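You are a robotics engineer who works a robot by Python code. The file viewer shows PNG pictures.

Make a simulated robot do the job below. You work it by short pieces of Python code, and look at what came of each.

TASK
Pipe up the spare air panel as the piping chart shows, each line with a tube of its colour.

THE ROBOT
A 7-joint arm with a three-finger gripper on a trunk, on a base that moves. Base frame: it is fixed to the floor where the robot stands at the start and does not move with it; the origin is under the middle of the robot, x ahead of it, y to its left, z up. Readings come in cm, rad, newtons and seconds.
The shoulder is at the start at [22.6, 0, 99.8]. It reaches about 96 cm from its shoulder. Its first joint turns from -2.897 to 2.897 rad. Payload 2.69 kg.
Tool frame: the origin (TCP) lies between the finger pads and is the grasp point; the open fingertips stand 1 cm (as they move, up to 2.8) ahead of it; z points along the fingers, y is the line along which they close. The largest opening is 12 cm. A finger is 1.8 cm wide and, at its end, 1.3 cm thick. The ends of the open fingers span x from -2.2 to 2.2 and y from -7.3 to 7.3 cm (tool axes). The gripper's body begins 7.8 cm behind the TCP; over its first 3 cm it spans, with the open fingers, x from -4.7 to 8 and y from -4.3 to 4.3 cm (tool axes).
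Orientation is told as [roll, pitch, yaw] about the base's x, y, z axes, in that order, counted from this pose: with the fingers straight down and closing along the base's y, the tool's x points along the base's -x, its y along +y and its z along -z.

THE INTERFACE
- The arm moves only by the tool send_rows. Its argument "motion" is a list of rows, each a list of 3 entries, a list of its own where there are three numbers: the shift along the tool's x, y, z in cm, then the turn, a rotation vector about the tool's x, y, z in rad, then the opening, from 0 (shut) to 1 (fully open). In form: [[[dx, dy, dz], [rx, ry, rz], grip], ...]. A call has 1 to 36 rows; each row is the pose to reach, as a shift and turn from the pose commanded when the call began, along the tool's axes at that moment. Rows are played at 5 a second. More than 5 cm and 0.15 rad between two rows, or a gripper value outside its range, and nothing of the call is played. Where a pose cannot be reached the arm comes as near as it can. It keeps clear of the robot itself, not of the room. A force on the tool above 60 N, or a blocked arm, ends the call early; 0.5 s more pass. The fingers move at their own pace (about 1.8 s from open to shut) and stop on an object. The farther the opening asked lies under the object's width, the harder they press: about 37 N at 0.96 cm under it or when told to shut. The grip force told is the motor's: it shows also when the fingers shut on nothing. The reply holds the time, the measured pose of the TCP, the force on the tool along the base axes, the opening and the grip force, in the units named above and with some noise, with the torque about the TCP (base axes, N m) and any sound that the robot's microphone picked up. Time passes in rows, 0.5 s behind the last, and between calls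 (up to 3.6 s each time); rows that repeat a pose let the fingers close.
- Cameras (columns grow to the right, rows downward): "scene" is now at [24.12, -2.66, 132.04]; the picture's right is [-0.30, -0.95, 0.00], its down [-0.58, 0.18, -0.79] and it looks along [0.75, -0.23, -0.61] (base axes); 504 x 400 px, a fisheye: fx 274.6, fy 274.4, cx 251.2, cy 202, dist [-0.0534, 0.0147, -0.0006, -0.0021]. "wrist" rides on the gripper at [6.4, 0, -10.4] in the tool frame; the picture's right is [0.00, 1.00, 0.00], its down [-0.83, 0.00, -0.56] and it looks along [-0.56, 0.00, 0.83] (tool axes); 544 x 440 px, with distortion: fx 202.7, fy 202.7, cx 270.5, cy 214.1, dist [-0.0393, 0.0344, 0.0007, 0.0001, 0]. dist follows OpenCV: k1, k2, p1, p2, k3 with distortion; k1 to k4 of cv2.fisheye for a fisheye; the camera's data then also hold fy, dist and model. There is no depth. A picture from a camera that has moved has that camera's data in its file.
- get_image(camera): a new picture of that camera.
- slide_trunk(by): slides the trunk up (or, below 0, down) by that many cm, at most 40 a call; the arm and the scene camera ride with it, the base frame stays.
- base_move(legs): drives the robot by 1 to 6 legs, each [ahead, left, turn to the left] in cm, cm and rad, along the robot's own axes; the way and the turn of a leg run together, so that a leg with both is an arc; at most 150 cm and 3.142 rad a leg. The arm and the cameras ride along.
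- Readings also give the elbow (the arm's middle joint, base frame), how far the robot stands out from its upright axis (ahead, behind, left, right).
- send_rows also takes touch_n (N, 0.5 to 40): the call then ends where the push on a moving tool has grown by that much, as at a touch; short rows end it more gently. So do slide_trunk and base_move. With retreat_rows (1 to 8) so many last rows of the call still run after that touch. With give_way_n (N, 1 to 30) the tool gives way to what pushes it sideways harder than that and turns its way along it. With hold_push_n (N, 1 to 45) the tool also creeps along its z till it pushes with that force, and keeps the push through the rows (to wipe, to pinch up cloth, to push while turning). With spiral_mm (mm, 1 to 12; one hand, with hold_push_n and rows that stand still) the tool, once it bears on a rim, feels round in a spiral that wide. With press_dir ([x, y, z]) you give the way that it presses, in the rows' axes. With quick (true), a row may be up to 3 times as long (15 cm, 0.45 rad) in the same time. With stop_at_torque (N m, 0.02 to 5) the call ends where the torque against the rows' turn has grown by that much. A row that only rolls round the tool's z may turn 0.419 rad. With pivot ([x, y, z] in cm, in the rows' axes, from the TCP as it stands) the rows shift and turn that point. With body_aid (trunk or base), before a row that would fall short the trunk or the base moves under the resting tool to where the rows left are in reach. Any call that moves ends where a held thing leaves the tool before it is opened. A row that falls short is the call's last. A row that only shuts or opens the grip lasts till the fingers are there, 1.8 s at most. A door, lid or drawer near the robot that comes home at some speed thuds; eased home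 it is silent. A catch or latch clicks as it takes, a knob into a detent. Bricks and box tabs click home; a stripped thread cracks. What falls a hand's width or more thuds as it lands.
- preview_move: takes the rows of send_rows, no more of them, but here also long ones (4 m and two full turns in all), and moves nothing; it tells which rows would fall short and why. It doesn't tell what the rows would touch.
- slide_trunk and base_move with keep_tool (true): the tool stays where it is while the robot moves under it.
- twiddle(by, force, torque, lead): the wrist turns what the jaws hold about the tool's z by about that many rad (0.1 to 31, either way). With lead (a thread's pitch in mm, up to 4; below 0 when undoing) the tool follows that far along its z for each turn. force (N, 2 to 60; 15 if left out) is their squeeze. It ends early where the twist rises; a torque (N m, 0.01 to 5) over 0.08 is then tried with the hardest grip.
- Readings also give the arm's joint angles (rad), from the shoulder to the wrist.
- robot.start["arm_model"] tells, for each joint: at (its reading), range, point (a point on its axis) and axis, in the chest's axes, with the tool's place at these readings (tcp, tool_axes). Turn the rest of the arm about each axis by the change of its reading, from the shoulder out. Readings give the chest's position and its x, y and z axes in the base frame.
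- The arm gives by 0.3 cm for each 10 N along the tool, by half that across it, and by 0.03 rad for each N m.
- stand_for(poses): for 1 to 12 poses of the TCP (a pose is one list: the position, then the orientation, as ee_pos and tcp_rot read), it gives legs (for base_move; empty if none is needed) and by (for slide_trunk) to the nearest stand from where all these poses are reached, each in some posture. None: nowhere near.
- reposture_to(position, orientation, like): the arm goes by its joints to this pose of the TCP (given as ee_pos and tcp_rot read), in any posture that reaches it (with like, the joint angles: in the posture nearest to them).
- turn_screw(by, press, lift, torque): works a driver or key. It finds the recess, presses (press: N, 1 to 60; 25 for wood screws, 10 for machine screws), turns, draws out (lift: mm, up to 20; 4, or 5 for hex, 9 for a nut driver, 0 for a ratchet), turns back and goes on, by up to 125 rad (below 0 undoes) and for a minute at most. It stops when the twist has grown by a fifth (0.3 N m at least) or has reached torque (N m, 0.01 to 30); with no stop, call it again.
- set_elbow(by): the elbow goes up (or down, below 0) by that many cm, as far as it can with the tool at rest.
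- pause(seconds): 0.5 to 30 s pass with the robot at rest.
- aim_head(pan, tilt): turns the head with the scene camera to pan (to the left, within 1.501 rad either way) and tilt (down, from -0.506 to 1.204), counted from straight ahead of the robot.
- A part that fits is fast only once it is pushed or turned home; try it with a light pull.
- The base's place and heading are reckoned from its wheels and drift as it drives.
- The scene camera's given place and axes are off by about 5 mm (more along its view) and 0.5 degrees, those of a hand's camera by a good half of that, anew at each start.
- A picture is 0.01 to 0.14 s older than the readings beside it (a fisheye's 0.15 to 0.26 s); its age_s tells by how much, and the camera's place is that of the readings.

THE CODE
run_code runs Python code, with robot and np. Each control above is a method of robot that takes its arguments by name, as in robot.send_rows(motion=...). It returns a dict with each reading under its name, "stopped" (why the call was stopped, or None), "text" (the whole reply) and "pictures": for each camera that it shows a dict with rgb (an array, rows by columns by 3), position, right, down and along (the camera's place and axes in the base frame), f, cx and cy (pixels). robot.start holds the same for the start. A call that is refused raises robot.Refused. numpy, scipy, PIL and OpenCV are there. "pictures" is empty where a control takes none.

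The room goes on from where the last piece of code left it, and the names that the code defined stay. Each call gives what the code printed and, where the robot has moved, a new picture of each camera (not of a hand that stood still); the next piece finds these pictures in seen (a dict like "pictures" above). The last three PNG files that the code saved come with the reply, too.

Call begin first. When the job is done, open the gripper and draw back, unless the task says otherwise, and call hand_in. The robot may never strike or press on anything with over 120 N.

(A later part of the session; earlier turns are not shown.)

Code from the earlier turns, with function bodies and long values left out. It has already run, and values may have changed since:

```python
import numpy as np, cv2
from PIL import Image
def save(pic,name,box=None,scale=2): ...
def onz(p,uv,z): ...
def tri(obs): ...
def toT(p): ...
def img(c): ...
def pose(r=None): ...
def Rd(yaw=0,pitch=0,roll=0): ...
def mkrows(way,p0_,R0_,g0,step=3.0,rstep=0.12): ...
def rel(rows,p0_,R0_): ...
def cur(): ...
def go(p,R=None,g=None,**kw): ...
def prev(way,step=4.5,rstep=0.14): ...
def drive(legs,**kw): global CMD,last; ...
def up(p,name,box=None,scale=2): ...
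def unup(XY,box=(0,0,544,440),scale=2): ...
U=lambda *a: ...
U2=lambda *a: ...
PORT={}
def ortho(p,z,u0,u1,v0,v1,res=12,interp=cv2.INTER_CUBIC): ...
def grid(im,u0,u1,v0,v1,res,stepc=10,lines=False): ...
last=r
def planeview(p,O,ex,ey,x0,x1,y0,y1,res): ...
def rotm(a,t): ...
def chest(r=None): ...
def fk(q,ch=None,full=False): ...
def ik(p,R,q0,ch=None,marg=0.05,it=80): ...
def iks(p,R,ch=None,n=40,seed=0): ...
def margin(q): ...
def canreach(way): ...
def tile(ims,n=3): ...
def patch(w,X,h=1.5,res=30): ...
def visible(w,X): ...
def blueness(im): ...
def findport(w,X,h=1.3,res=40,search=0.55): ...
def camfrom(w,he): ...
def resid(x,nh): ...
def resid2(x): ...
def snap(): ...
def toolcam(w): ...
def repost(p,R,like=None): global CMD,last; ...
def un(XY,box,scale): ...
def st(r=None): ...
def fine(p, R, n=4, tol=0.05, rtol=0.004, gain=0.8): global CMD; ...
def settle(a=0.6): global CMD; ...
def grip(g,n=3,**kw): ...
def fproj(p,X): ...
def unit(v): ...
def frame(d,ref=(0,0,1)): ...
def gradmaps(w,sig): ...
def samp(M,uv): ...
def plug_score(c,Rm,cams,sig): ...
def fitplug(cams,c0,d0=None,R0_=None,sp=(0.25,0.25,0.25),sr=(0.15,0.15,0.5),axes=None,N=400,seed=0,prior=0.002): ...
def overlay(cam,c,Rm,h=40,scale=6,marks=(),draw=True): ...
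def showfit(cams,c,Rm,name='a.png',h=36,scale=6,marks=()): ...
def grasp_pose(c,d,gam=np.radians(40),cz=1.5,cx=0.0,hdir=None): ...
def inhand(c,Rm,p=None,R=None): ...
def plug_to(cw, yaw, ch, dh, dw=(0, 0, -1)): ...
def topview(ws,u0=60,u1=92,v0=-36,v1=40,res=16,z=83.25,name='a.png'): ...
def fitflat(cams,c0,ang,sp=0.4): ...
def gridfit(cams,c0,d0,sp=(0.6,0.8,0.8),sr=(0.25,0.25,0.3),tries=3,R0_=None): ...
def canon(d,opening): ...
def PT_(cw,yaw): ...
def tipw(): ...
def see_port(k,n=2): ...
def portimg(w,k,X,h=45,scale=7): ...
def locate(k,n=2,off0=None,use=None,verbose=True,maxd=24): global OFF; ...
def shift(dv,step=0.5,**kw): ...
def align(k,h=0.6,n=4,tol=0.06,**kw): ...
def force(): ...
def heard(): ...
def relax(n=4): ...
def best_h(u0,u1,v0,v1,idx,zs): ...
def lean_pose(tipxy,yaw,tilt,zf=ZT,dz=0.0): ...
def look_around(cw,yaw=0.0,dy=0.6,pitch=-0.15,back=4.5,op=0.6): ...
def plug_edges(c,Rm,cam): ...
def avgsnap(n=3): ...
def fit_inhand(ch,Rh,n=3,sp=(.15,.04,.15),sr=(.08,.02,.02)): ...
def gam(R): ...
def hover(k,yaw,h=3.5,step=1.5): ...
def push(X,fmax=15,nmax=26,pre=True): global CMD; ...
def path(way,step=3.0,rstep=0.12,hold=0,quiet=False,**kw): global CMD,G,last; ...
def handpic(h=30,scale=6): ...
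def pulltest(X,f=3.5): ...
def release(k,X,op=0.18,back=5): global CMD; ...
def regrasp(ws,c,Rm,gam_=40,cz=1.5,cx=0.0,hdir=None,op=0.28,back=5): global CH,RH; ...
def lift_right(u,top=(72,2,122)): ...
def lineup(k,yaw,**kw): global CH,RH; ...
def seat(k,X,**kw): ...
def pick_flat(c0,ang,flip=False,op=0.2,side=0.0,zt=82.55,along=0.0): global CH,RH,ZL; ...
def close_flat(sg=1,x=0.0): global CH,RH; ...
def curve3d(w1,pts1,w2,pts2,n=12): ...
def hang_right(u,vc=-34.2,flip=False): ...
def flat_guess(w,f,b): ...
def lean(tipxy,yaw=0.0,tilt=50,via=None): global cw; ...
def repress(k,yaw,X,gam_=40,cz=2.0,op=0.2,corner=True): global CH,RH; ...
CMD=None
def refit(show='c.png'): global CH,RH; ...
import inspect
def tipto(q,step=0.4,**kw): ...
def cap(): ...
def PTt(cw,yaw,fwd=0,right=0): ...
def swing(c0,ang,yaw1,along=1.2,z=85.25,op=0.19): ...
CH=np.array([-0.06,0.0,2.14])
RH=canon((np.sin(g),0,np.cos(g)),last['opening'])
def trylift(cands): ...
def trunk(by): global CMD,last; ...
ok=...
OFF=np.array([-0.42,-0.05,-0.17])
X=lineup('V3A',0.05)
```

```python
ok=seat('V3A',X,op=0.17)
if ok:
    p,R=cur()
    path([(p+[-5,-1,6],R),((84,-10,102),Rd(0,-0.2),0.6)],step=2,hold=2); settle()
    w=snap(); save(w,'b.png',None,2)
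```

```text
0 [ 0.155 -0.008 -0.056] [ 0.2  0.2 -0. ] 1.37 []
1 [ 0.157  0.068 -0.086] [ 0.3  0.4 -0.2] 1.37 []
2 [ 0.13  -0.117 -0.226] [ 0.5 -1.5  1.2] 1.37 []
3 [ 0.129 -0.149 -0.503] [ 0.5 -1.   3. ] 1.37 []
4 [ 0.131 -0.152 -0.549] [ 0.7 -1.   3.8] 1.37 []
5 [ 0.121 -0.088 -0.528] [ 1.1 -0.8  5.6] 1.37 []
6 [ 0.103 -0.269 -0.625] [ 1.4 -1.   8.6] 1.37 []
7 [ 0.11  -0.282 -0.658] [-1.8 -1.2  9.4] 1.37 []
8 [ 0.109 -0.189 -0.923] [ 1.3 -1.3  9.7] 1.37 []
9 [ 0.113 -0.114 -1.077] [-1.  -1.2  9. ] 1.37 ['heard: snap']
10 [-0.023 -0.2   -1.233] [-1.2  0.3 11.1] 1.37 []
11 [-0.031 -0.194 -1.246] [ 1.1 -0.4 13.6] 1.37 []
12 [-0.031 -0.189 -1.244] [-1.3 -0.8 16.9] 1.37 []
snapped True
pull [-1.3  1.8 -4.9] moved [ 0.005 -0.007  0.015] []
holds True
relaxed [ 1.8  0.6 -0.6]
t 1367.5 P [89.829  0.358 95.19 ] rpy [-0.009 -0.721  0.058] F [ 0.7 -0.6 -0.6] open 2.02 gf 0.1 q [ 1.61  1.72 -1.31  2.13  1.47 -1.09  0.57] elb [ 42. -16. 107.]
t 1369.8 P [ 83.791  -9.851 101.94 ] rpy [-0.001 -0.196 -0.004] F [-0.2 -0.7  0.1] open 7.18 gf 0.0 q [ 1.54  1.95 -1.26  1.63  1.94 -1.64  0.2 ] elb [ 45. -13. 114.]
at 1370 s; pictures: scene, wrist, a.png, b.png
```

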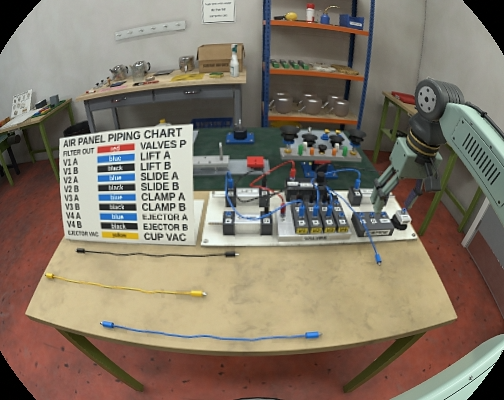

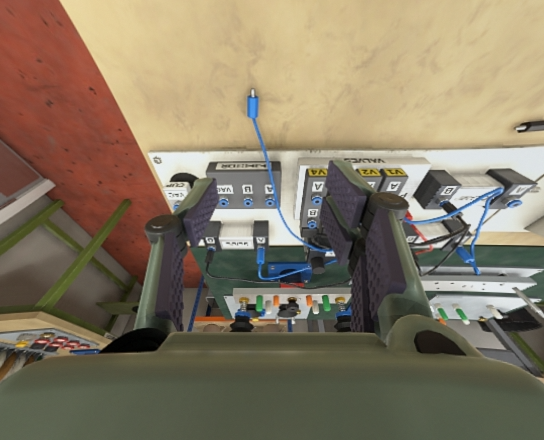

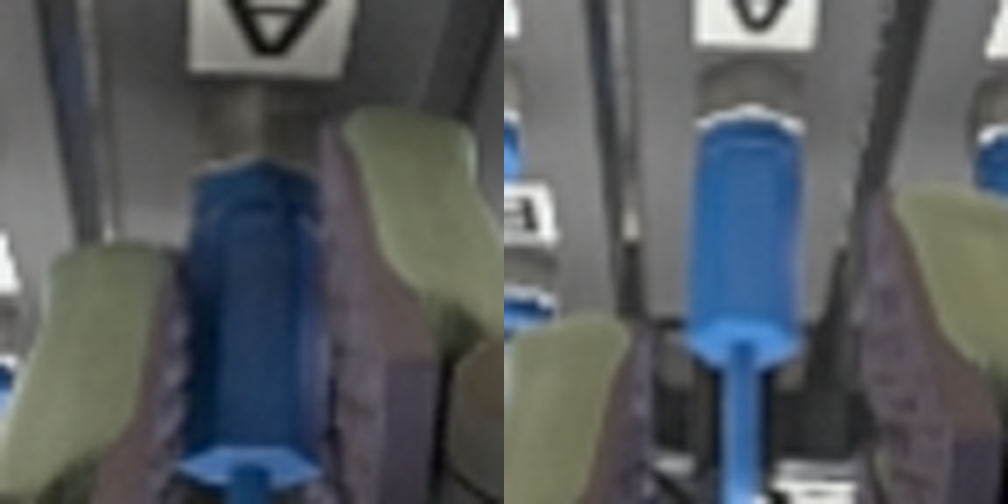

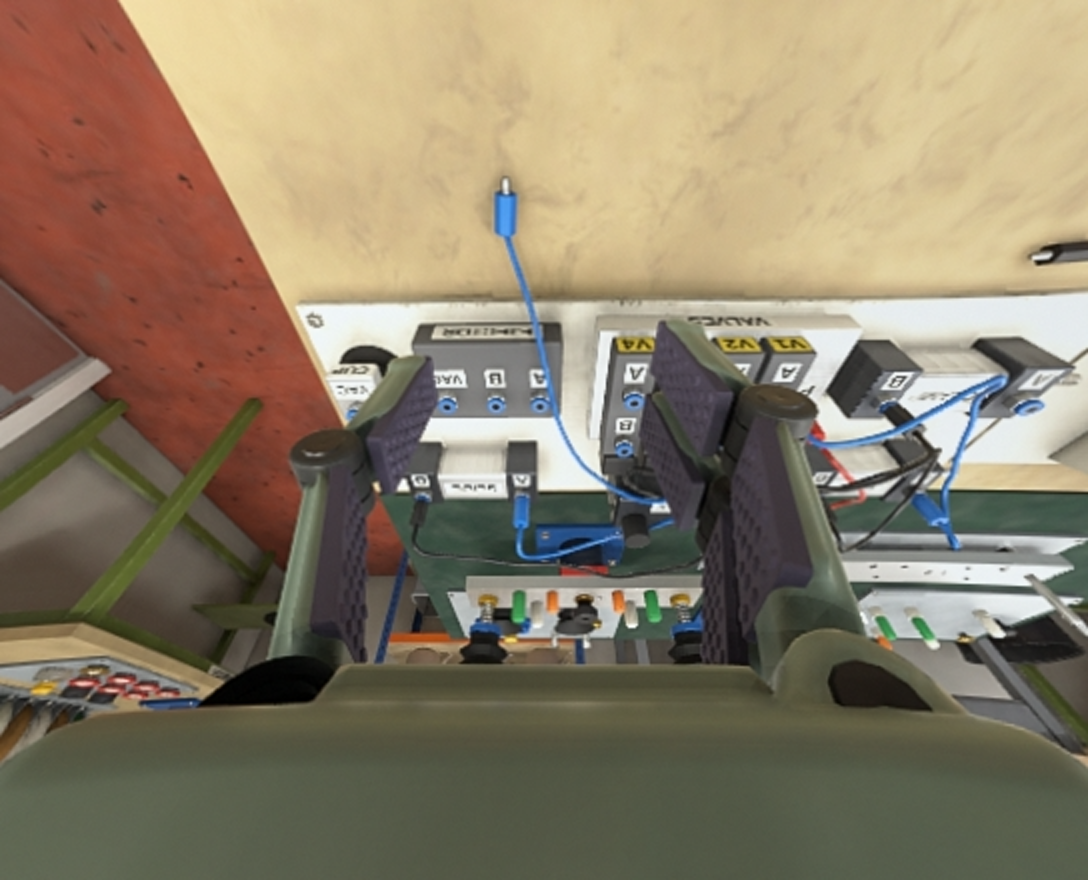

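```python
c0,ang=flat_guess(w,(253,97),(252.7,117))
res=pick_flat(c0,ang,op=0.2,along=-0.3)
if res and 1.1<last['opening']<1.5:
    Image.open('a.png').save('d.png')
    out=lean((87.2,-16.3),0.25,via=[((85,-15,93),Rd(0.25,-0.4)),((88,-18,97),Rd(0.25,-0.6)),((88.5,-17.5,92),Rd(0.25,-0.8))])
    if out: ws,c,Rm=out
```

```text
guess [ 84.12  -12.119  83.2  ] 3.0767456828525126
plug [ 84.095 -12.14   83.149] [-0.997  0.076  0.   ] 0.238
plug [ 84.179 -12.138  83.149] [-1.     0.026  0.007] 0.225
t 1375.7 P [ 84.59  -11.998  84.82 ] rpy [ 0.     0.    -0.036] F [ 0.4 -0.1  0.5] open 2.39 gf 0.0 q [ 1.44  1.78 -1.56  1.62  1.78 -1.57  0.21] elb [ 49. -15. 108.]
   > stopped in row 14: the force on the tool changed by as much as was asked; the commanded pose now lies on the row's line, as far along as the tool got
down at [ 84.59  -11.998  84.82 ] expected [ 84.479 -12.145  84.77 ] touched True
t 1377.5 P [ 84.59  -11.998  84.82 ] rpy [ 0.     0.    -0.036] F [0.1 0.  0.3] open 1.4 gf 36.8 q [ 1.44  1.78 -1.56  1.62  1.78 -1.57  0.21] elb [ 49. -15. 108.]
in hand [0.458 0.03  1.656] [ 1.    -0.026 -0.007] 0.197
t 1391.7 P [ 87.346 -16.283  85.55 ] rpy [-0.009 -0.879  0.26 ] F [ 0.1 -0.1  0.6] open 1.4 gf 36.9 q [ 1.82  1.32 -1.35  1.82  1.65 -1.   -0.35] elb [ 35. -15.  91.]
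   > stopped in row 9: the force on the tool changed by as much as was asked; the commanded pose now lies on the row's line, as far along as the tool got
set at [ 87.346 -16.283  85.55 ] planned [ 87.444 -16.218  85.762] True
leaning [ 87.474 -16.126  83.994] [-0.756  0.002 -0.654] incl 41.0 0.247 tip z 82.45020966558558
at 1401 s; pictures: scene, wrist, d.png, b.png, c.png
```

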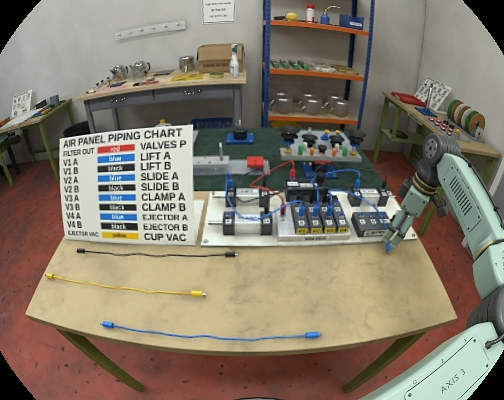

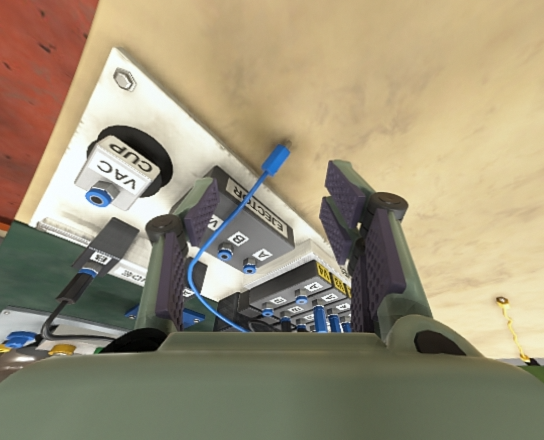

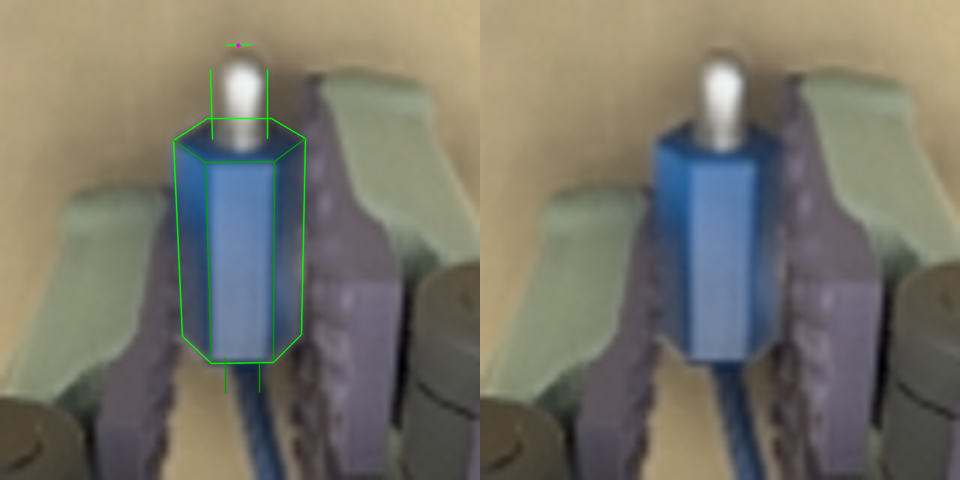

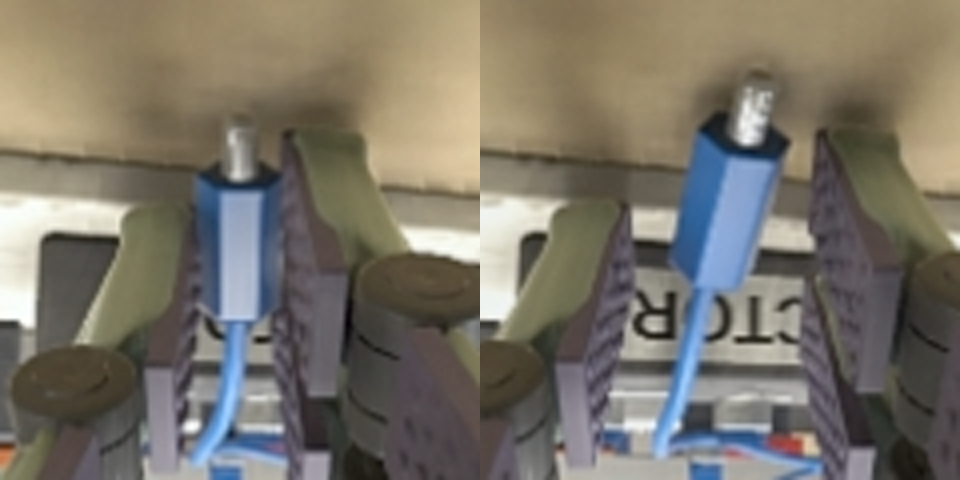

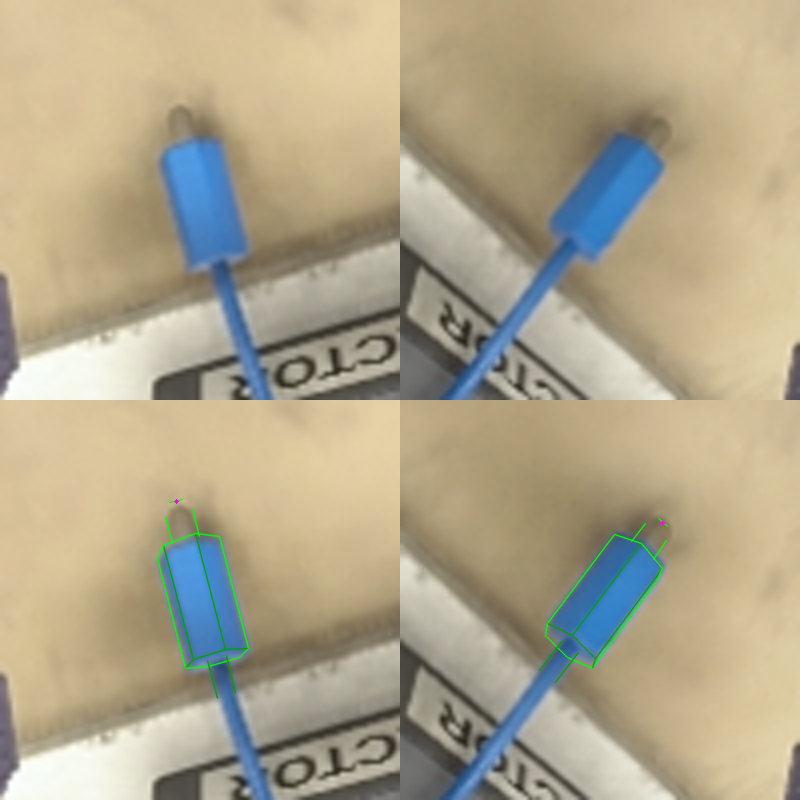

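```python
ok=regrasp(ws,c,Rm,gam_=46,cx=0.05,cz=1.75,op=0.2,back=4.5); print(ok)
if ok:
    p,R=cur()
    way=[(p+[-0.5,0,4],R),PT_((88,-14,98),0.2),PT_((89,-5,113),0.2),PT_((90,6,116),0.15),PT_((93,20,108),0.15),PT_((94,25,100),0.15)]
    ok,t=canreach(way); print(t)
    if ok:
        path(way[:4],step=1.3,rstep=0.08,hold=2,touch_n=5); s1=img('scene')
        if not last['stopped']: path(way[4:],step=1.3,rstep=0.08,hold=2,touch_n=5)
        s2=img('scene')
        Image.fromarray(np.concatenate([cv2.resize(s['rgb'][70:270,180:400],None,fx=4,fy=4,interpolation=cv2.INTER_CUBIC) for s in(s1,s2)],1)).save('b.png')
```

```text
refit [ 87.658 -16.188  84.098] [ 0.184 -0.061  0.104] [-0.757 -0.002 -0.654] 0.236
t 1404.9 P [ 87.821 -16.235  85.61 ] rpy [0.004 0.055 0.   ] F [-0.5 -0.1 -0.6] open 2.35 gf 0.1 q [ 1.31  1.75 -1.56  1.33  1.75 -1.68  0.03] elb [ 53. -14. 107.]
before closing [0.08  0.041 1.519] [ 0.72  -0.004  0.694]
t 1406.5 P [ 87.827 -16.222  85.62 ] rpy [0.004 0.055 0.   ] F [ 0.1 -0.3  0.3] open 1.4 gf 37.3 q [ 1.31  1.75 -1.56  1.33  1.75 -1.68  0.03] elb [ 53. -14. 107.]
in hand [0.129 0.033 1.598] 44.9 0.197
True
every row is in reach
t 1424.7 P [ 88.791   5.573 117.43 ] rpy [ 0.004 -0.786  0.151] F [ 0.1 -0.1 -0.5] open 1.4 gf 37.0 q [ 1.47  1.93 -0.88  1.83  1.83 -1.37  0.44] elb [ 47. -13. 115.]
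t 1435.6 P [ 92.96   24.691 101.35 ] rpy [ 0.007 -0.785  0.143] F [-0.2  0.2  0.2] open 1.4 gf 36.9 q [ 1.09  1.88 -1.2   2.15  1.36 -1.27  1.07] elb [ 59.  -9. 112.]
at 1436 s; pictures: scene, wrist, a.png, b.png
```

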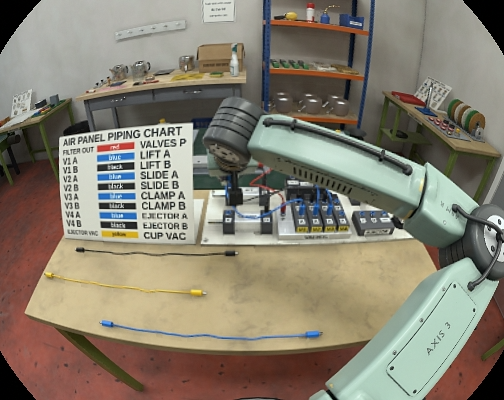

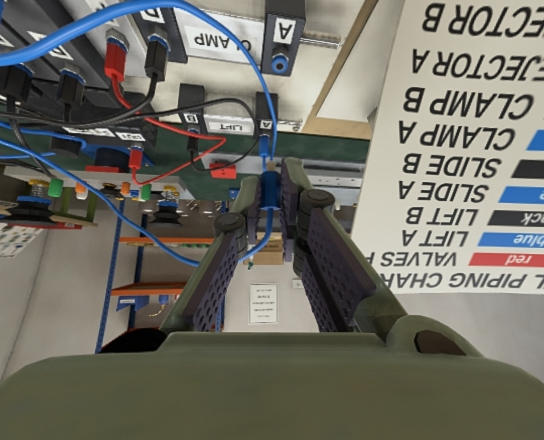

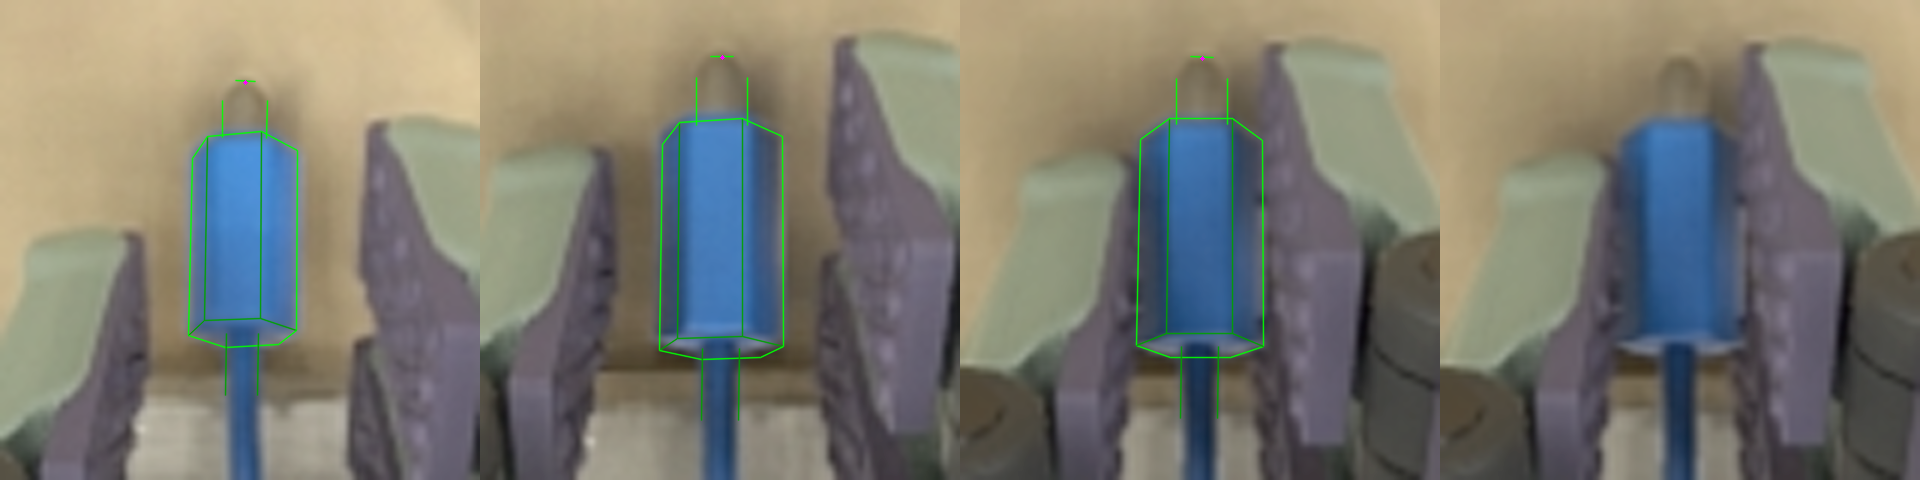

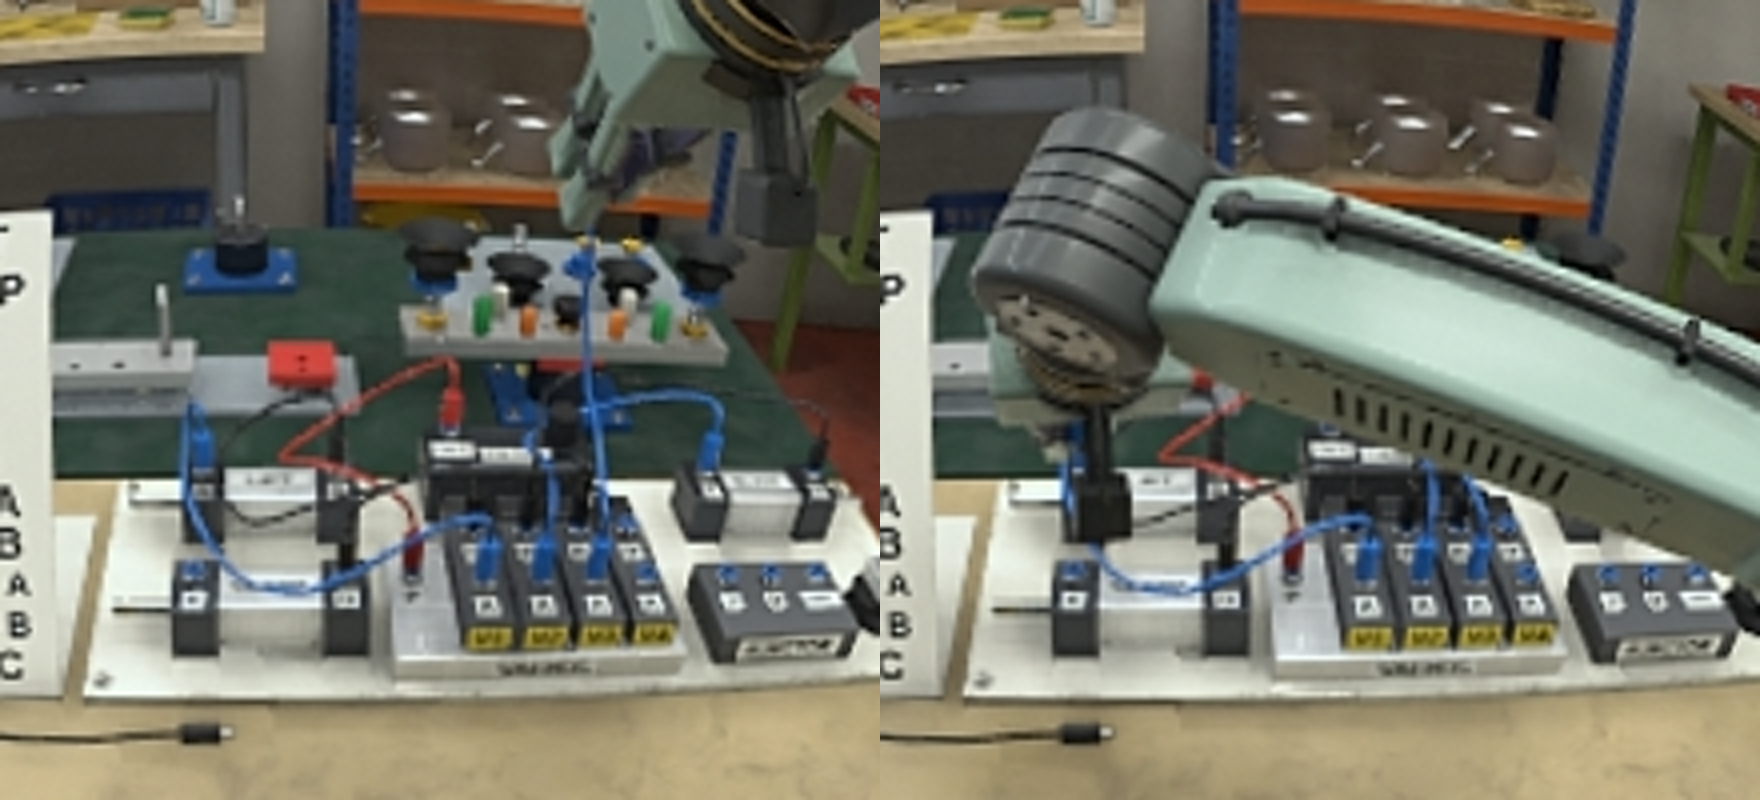

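```python
refit(show='c.png')
OFF=np.array([-0.42,0.03,-0.15])
r=go(*PT_(PORT['CLA']+OFF+[0,0,2.2+3.5],0.1),step=0.8,hold=2,touch_n=5); settle()
X=lineup('CLA',0.1); print(X,CH,RH[:,2],gam(RH))
```

```text
[([0.07, 0.04, 1.69], 44.3, 0.221), ([0.07, 0.04, 1.69], 44.4, 0.221), ([0.06, 0.04, 1.71], 45.6, 0.221)] was [0.129 0.033 1.598] 44.9
t 1438.5 P [93.954 25.656 95.92 ] rpy [ 0.006 -0.784  0.098] F [0.3 0.1 0.2] open 1.4 gf 37.1 q [ 1.03  1.84 -1.34  2.19  1.21 -1.26  1.2 ] elb [ 61.  -8. 111.]
off [-0.431  0.017 -0.166] rot [0. 0. 0.] sd [0.237 0.031 0.183] {'CLA': [0.0, 0.0]}
in hand [0.079 0.031 1.783] 47.5 0.205 was [0.087 0.037 1.662] 44.5
off [-0.393  0.047 -0.1  ] rot [0. 0. 0.] sd [0.255 0.031 0.161] {'CLA': [-0.0, -0.0]}
  tip error [-0.043 -0.053 -0.004]
off [-0.472 -0.026 -0.264] rot [0. 0. 0.] sd [0.271 0.034 0.152] {'CLA': [0.0, 0.0]}
  tip error [0.085 0.028 0.021] axis [-0.019  0.001 -1.   ]
[94.92  25.783 88.753] [0.083 0.034 1.722] [ 0.719 -0.     0.695] 46.0
at 1441 s; pictures: scene, wrist, c.png, a.png
```

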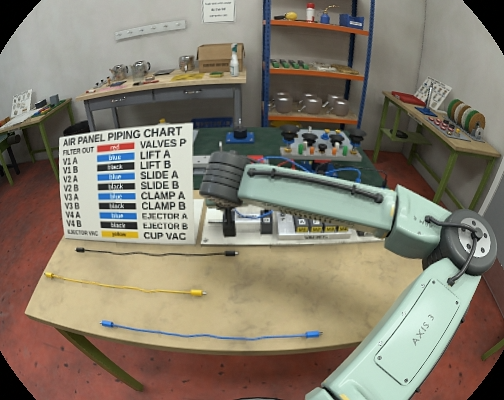

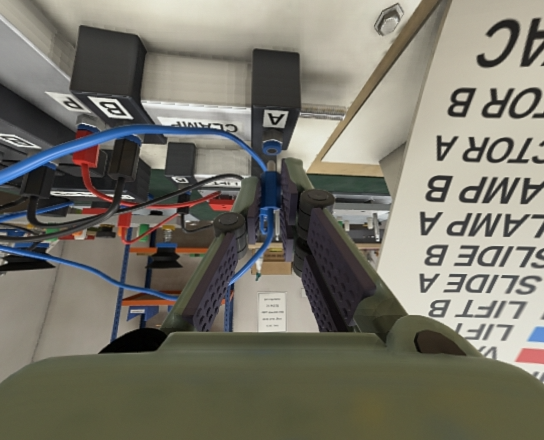

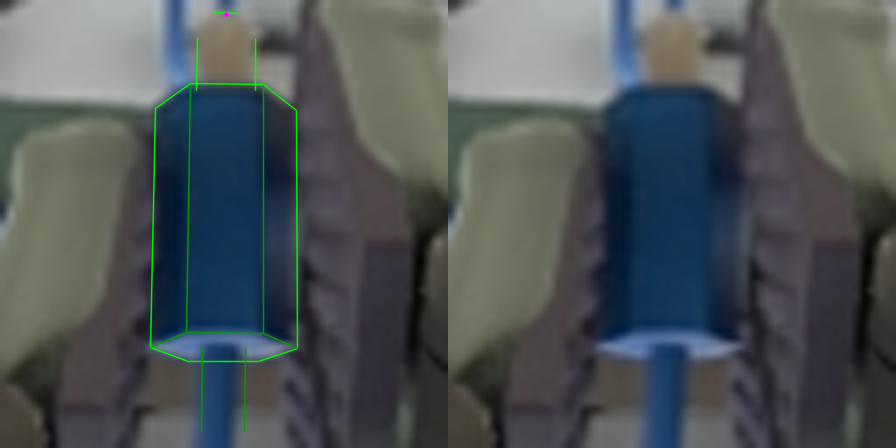

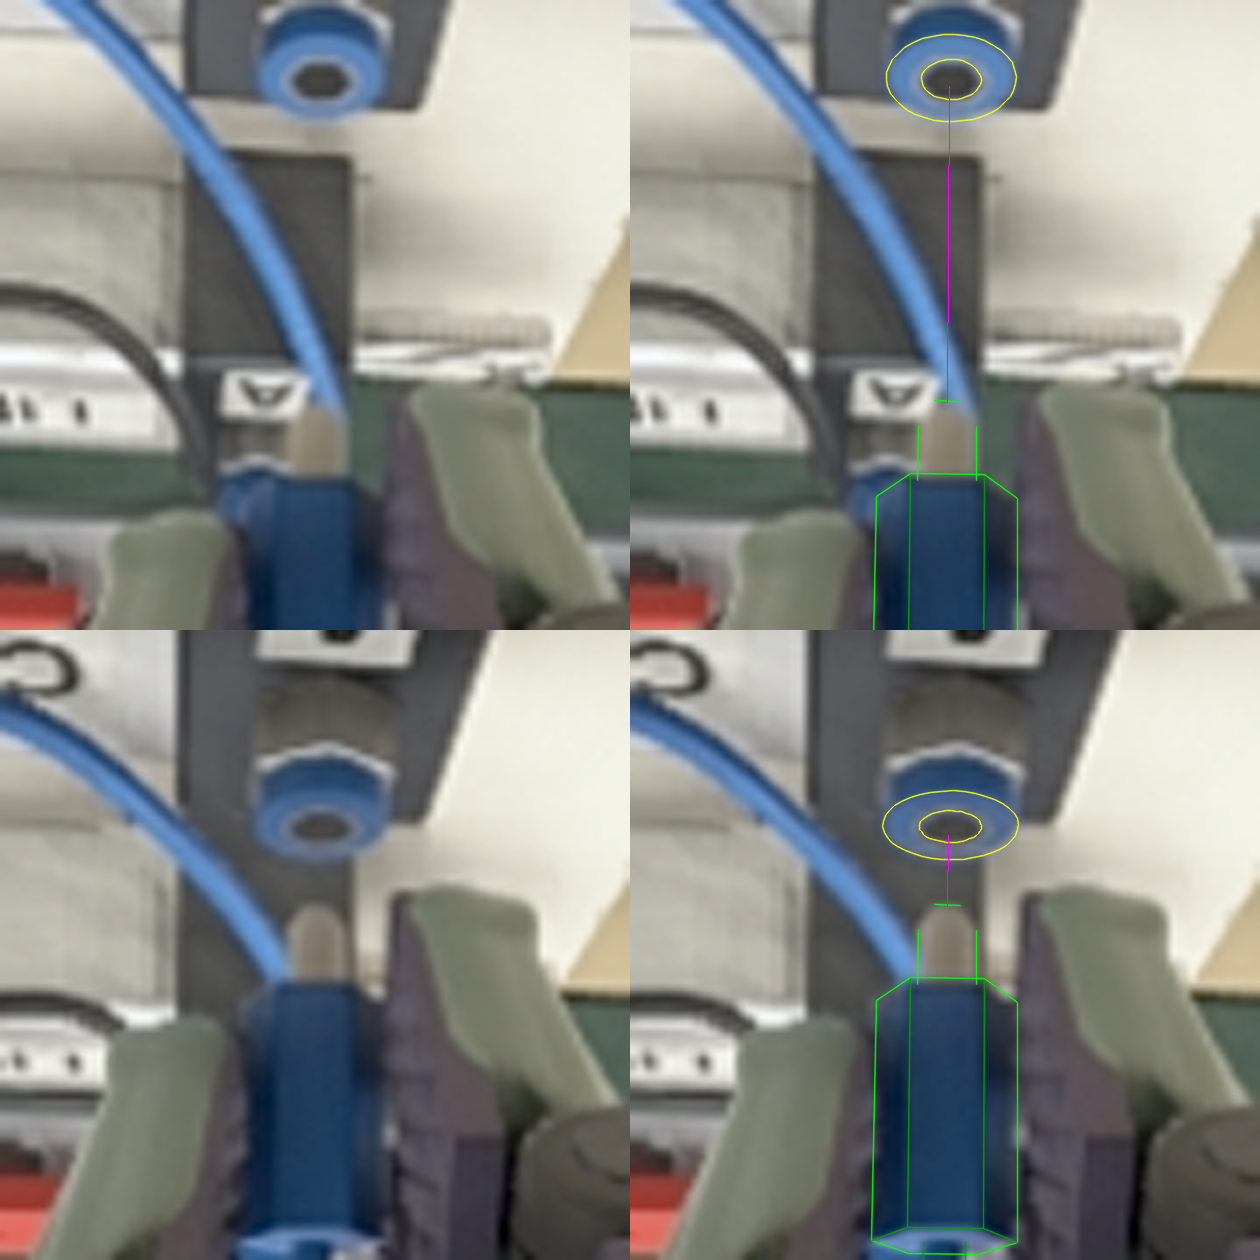

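```python
ok=seat('CLA',X,op=0.17)
if ok:
    p,R=cur()
    path([(p+[-6,-2,5],R),((84,20,102),Rd(0.3,-0.2),0.6)],step=2,hold=2); settle()
    w=snap(); save(w,'b.png',None,2)
```

```text
0 [ 0.275  0.041 -0.021] [ 0.1  0.  -0.3] 1.4 []
1 [ 0.262  0.051 -0.041] [-0.8  0.6  0.8] 1.4 []
2 [ 0.085  0.141 -0.183] [0.6 2.6 3. ] 1.4 []
3 [ 0.191  0.078 -0.283] [-0.6  0.1  4.2] 1.4 []
4 [ 0.247  0.103 -0.312] [-0.4 -0.5  5.5] 1.4 []
5 [ 0.174 -0.013 -0.502] [-2.2 -1.6  8.1] 1.4 []
6 [ 0.199  0.009 -0.546] [-0.2  0.4 10.4] 1.4 []
7 [ 0.197  0.036 -0.732] [-2.  -0.6  9.2] 1.4 ['heard: snap']
8 [ 0.117  0.075 -0.927] [-0.1  0.8  9.4] 1.4 []
9 [ 0.111  0.074 -0.934] [-0.3 -0.4 11.8] 1.4 []
10 [ 0.116  0.078 -0.936] [-0.6  0.3 15.2] 1.4 []
snapped True
pull [-1.7 -1.4 -5.7] moved [-0.004  0.006  0.023] []
holds True
relaxed [1.5 0.2 0.8]
t 1461.3 P [90.535 25.353 94.74 ] rpy [ 0.009 -0.784  0.091] F [ 0.7 -0.7 -0.1] open 2.1 gf 0.0 q [ 1.09  1.83 -1.32  2.31  1.19 -1.28  1.28] elb [ 60. -10. 110.]
t 1464.0 P [ 84.07   20.064 102.2  ] rpy [ 0.003 -0.194  0.309] F [-0.2 -0.2 -0.1] open 7.26 gf 0.0 q [ 1.09  1.93 -1.11  1.93  1.97 -1.69  0.67] elb [ 59.  -8. 114.]
at 1464 s; pictures: scene, wrist, a.png, b.png
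```

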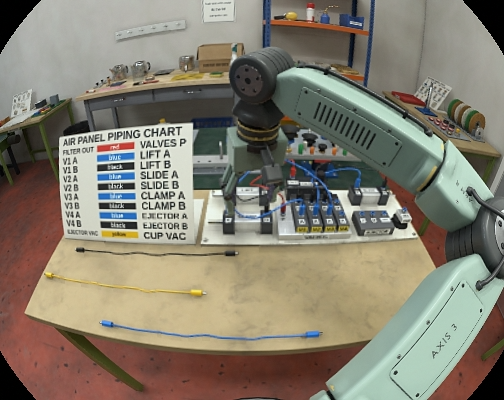

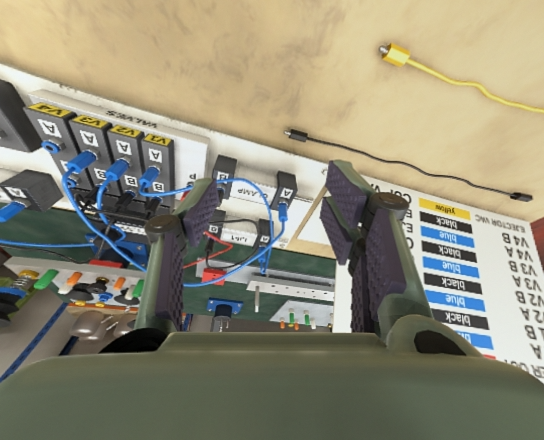

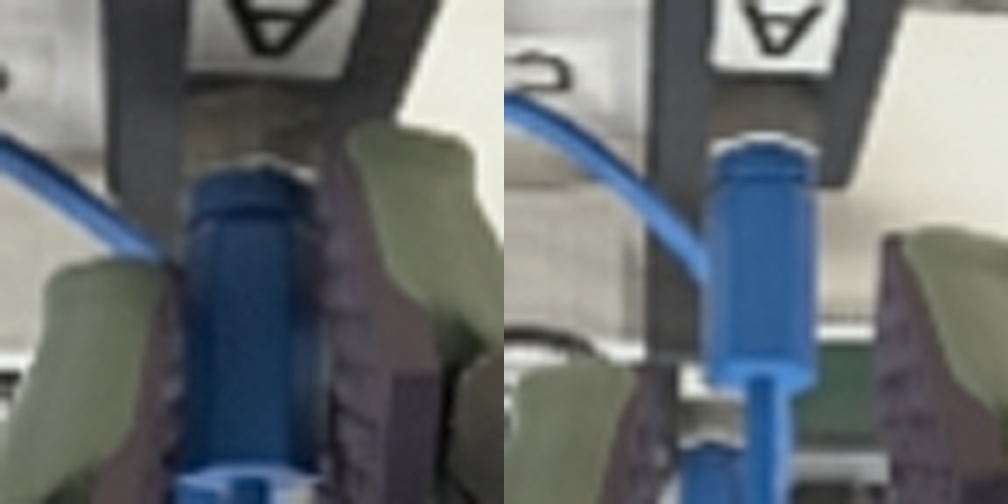

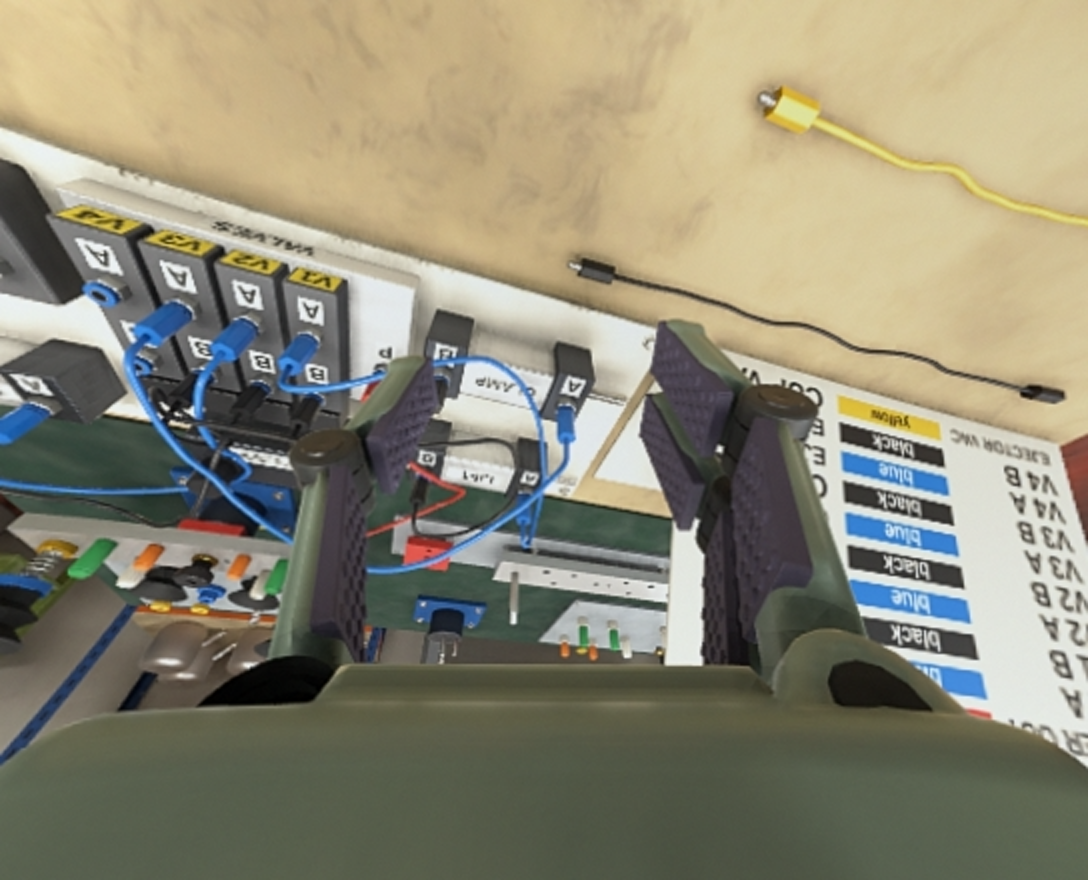

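```python
c0,ang=flat_guess(w,(290.5,133),(307,137))
go((c0[0]-1.5,c0[1]-1,98),Rd(1.5),0.17,step=2.0,quiet=True)
go((c0[0]-0.5,c0[1],92),Rd(1.55),0.17,step=1.5,touch_n=5,quiet=True)
res=pick_flat(c0,ang,op=0.17,along=0.0)
if res and 1.1<last['opening']<1.5:
    p,R=cur(); u=80
    path([(p+[-0.8,-0.5,2.0],R),((83,18,87.5),Rd(1.57)),((82,0,87.5),Rd(1.57)),((u,-22,87.5),Rd(1.57)),((u,-29,87.5),Rd(1.57))],step=1.8,quiet=True)
    ws,c,Rm=hang_right(u)
```

```text
guess [86.577 25.211 83.2  ] -1.4817641448740606
plug [86.671 25.27  83.148] [ 0.054 -0.999  0.001] 0.223
plug [86.657 24.995 83.141] [ 0.053 -0.999  0.005] 0.194
t 1474.8 P [86.72  25.204 84.67 ] rpy [-0.002  0.002  1.621] F [-0.9 -0.6  0. ] open 2.03 gf 0.1 q [ 0.84  1.69 -1.43  1.91  1.73 -1.66 -0.54] elb [ 67.  -5. 105.]
   > stopped in row 13: the force on the tool changed by as much as was asked; the commanded pose now lies on the row's line, as far along as the tool got
down at [86.72  25.204 84.67 ] expected [86.657 24.995 84.77 ] touched True
t 1476.7 P [86.817 25.232 84.86 ] rpy [-0.002  0.002  1.621] F [ 0.2 -0.1  0.7] open 1.38 gf 36.6 q [ 0.84  1.69 -1.43  1.91  1.73 -1.66 -0.54] elb [ 67.  -5. 105.]
in hand [0.144 0.01  1.656] [ 1.    -0.001  0.002] 0.207
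t 1494.0 P [ 81.617 -34.698  86.08 ] rpy [ 0.004 -0.005  2.067] F [-0.3 -0.3 -0.2] open 8.45 gf 0.1 q [ 1.33  1.65 -1.4   0.83  1.51 -1.76 -2.57] elb [ 53. -15. 103.]
hanging [ 80.004 -33.076  79.612] [-0.027 -0.577 -0.816] [ 0.998 -0.059  0.009] 0.223
at 1494 s; pictures: scene, wrist, a.png, c.png
```

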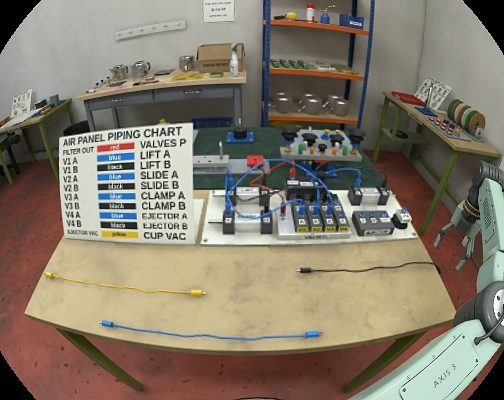

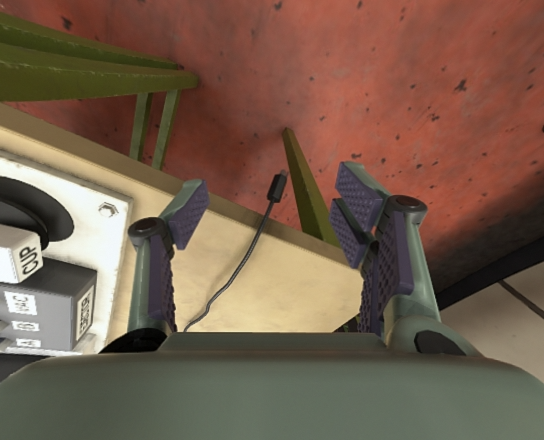

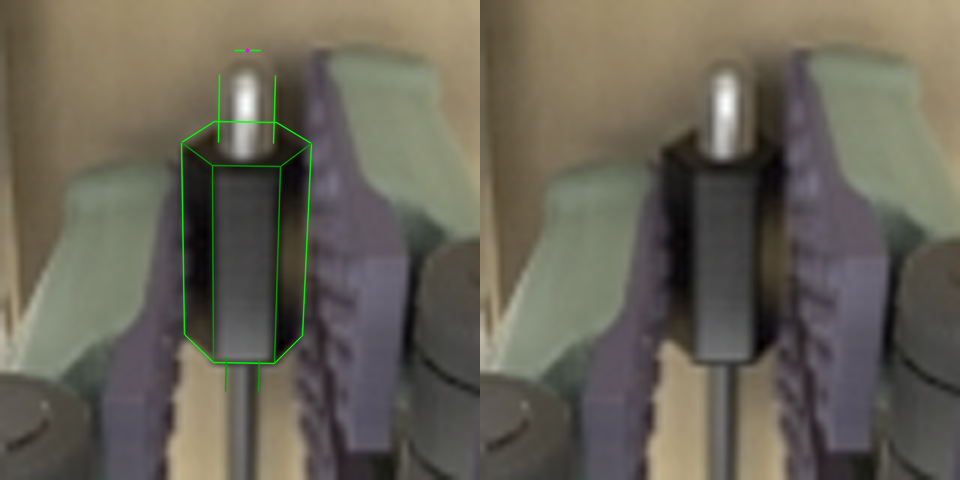

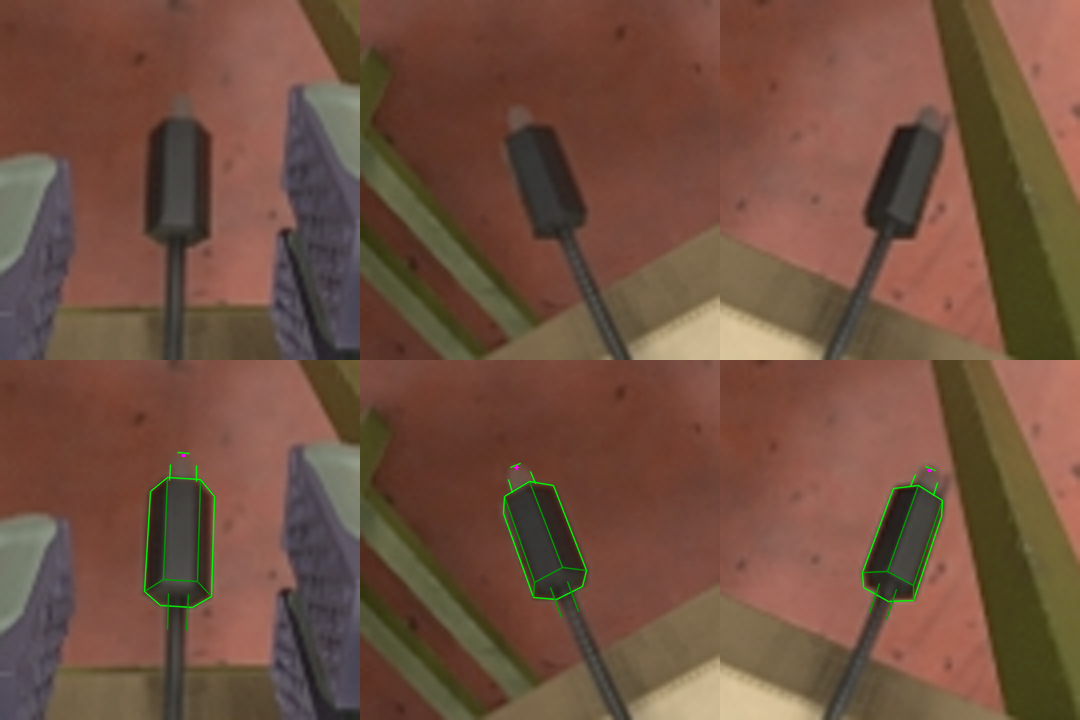

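```python
ok=regrasp(ws,c,Rm,gam_=40,cx=0.05,cz=1.75); print(ok)
if ok:
    p,R=cur()
    ok=trylift([[(p+[0,-1,7],R),((u+0.5,-27,96),Rd(1.4,-0.3)),PT_((78,-14,105),1.1),PT_((78,-2,116),0.9)]])
if ok:
    ok=trylift([[PT_((78,-2,120),0.8),PT_((78,-3,122.5),0.4),PT_((77,-14,122.5),0.1)],[PT_((79,-2,122.5),0.3),PT_((78,-12,122),0.1)]])
if ok:
    robot.pause(seconds=1.5)
    p,R=cur(); go(p+[0,0,-7.5],R,step=1.0,hold=2)
    s1=img('scene')
    way=[PT_((86,-10,109),0.0),PT_((96,-8,102),0.05),PT_((99,-6.5,97.5),0.05)]
    ok,t=canreach(way); print(t)
    if ok: path(way,step=1.2,hold=3,touch_n=6)
    s2=img('scene')
    Image.fromarray(np.concatenate([cv2.resize(s['rgb'][100:320,270:490],None,fx=4,fy=4,interpolation=cv2.INTER_CUBIC) for s in(s1,s2)],1)).save('b.png')
    save(snap(),'c.png',(120,0,420,260),4)
```

```text
refit [ 79.992 -33.098  79.571] [-0.012 -0.021 -0.042] [-0.029 -0.579 -0.815] 0.242
t 1498.2 P [ 80.058 -33.154  81.39 ] rpy [-0.    -0.082  1.52 ] F [ 0.5 -0.1  1. ] open 3.38 gf 0.0 q [ 1.4   1.57 -1.4   0.93  1.54 -1.75 -1.99] elb [ 50. -15. 100.]
before closing [0.096 0.068 1.818] [ 0.644 -0.001  0.765]
t 1499.7 P [ 80.067 -33.151  81.39 ] rpy [-0.    -0.082  1.52 ] F [-0.1 -0.1 -0.1] open 1.4 gf 36.8 q [ 1.4   1.57 -1.4   0.93  1.54 -1.75 -1.99] elb [ 50. -15. 100.]
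in hand [-0.     0.052  1.849] 41.8 0.229
True
every row is in reach
t 1508.0 P [ 77.351  -3.037 117.32 ] rpy [-0.002 -0.724  0.897] F [-0.2 -0.1 -0.3] open 1.4 gf 36.9 q [ 1.69  1.87 -0.9   1.55  2.44 -1.66 -0.62] elb [ 39. -14. 112.]
every row is in reach
t 1512.9 P [ 75.773 -14.316 123.92 ] rpy [ 0.    -0.726  0.099] F [-0.1 -0.1 -0.5] open 1.4 gf 36.9 q [ 1.78  1.94 -0.75  1.46  2.04 -1.64 -0.06] elb [ 36. -13. 115.]
t 1516.6 P [ 75.754 -14.215 116.4  ] rpy [ 0.    -0.726  0.099] F [ 0.1 -0.3 -0.2] open 1.4 gf 36.9 q [ 1.85  1.79 -0.8   1.69  1.98 -1.55 -0.02] elb [ 33. -14. 110.]
every row is in reach
t 1529.2 P [97.832 -6.6   98.87 ] rpy [-0.003 -0.734  0.049] F [ 0.  -0.2  0.1] open 1.34 gf 37.0 q [ 1.44  1.72 -1.26  1.72  1.56 -1.14  0.3 ] elb [ 48. -15. 106.]
at 1529 s; pictures: scene, wrist, a.png, b.png, c.png
```

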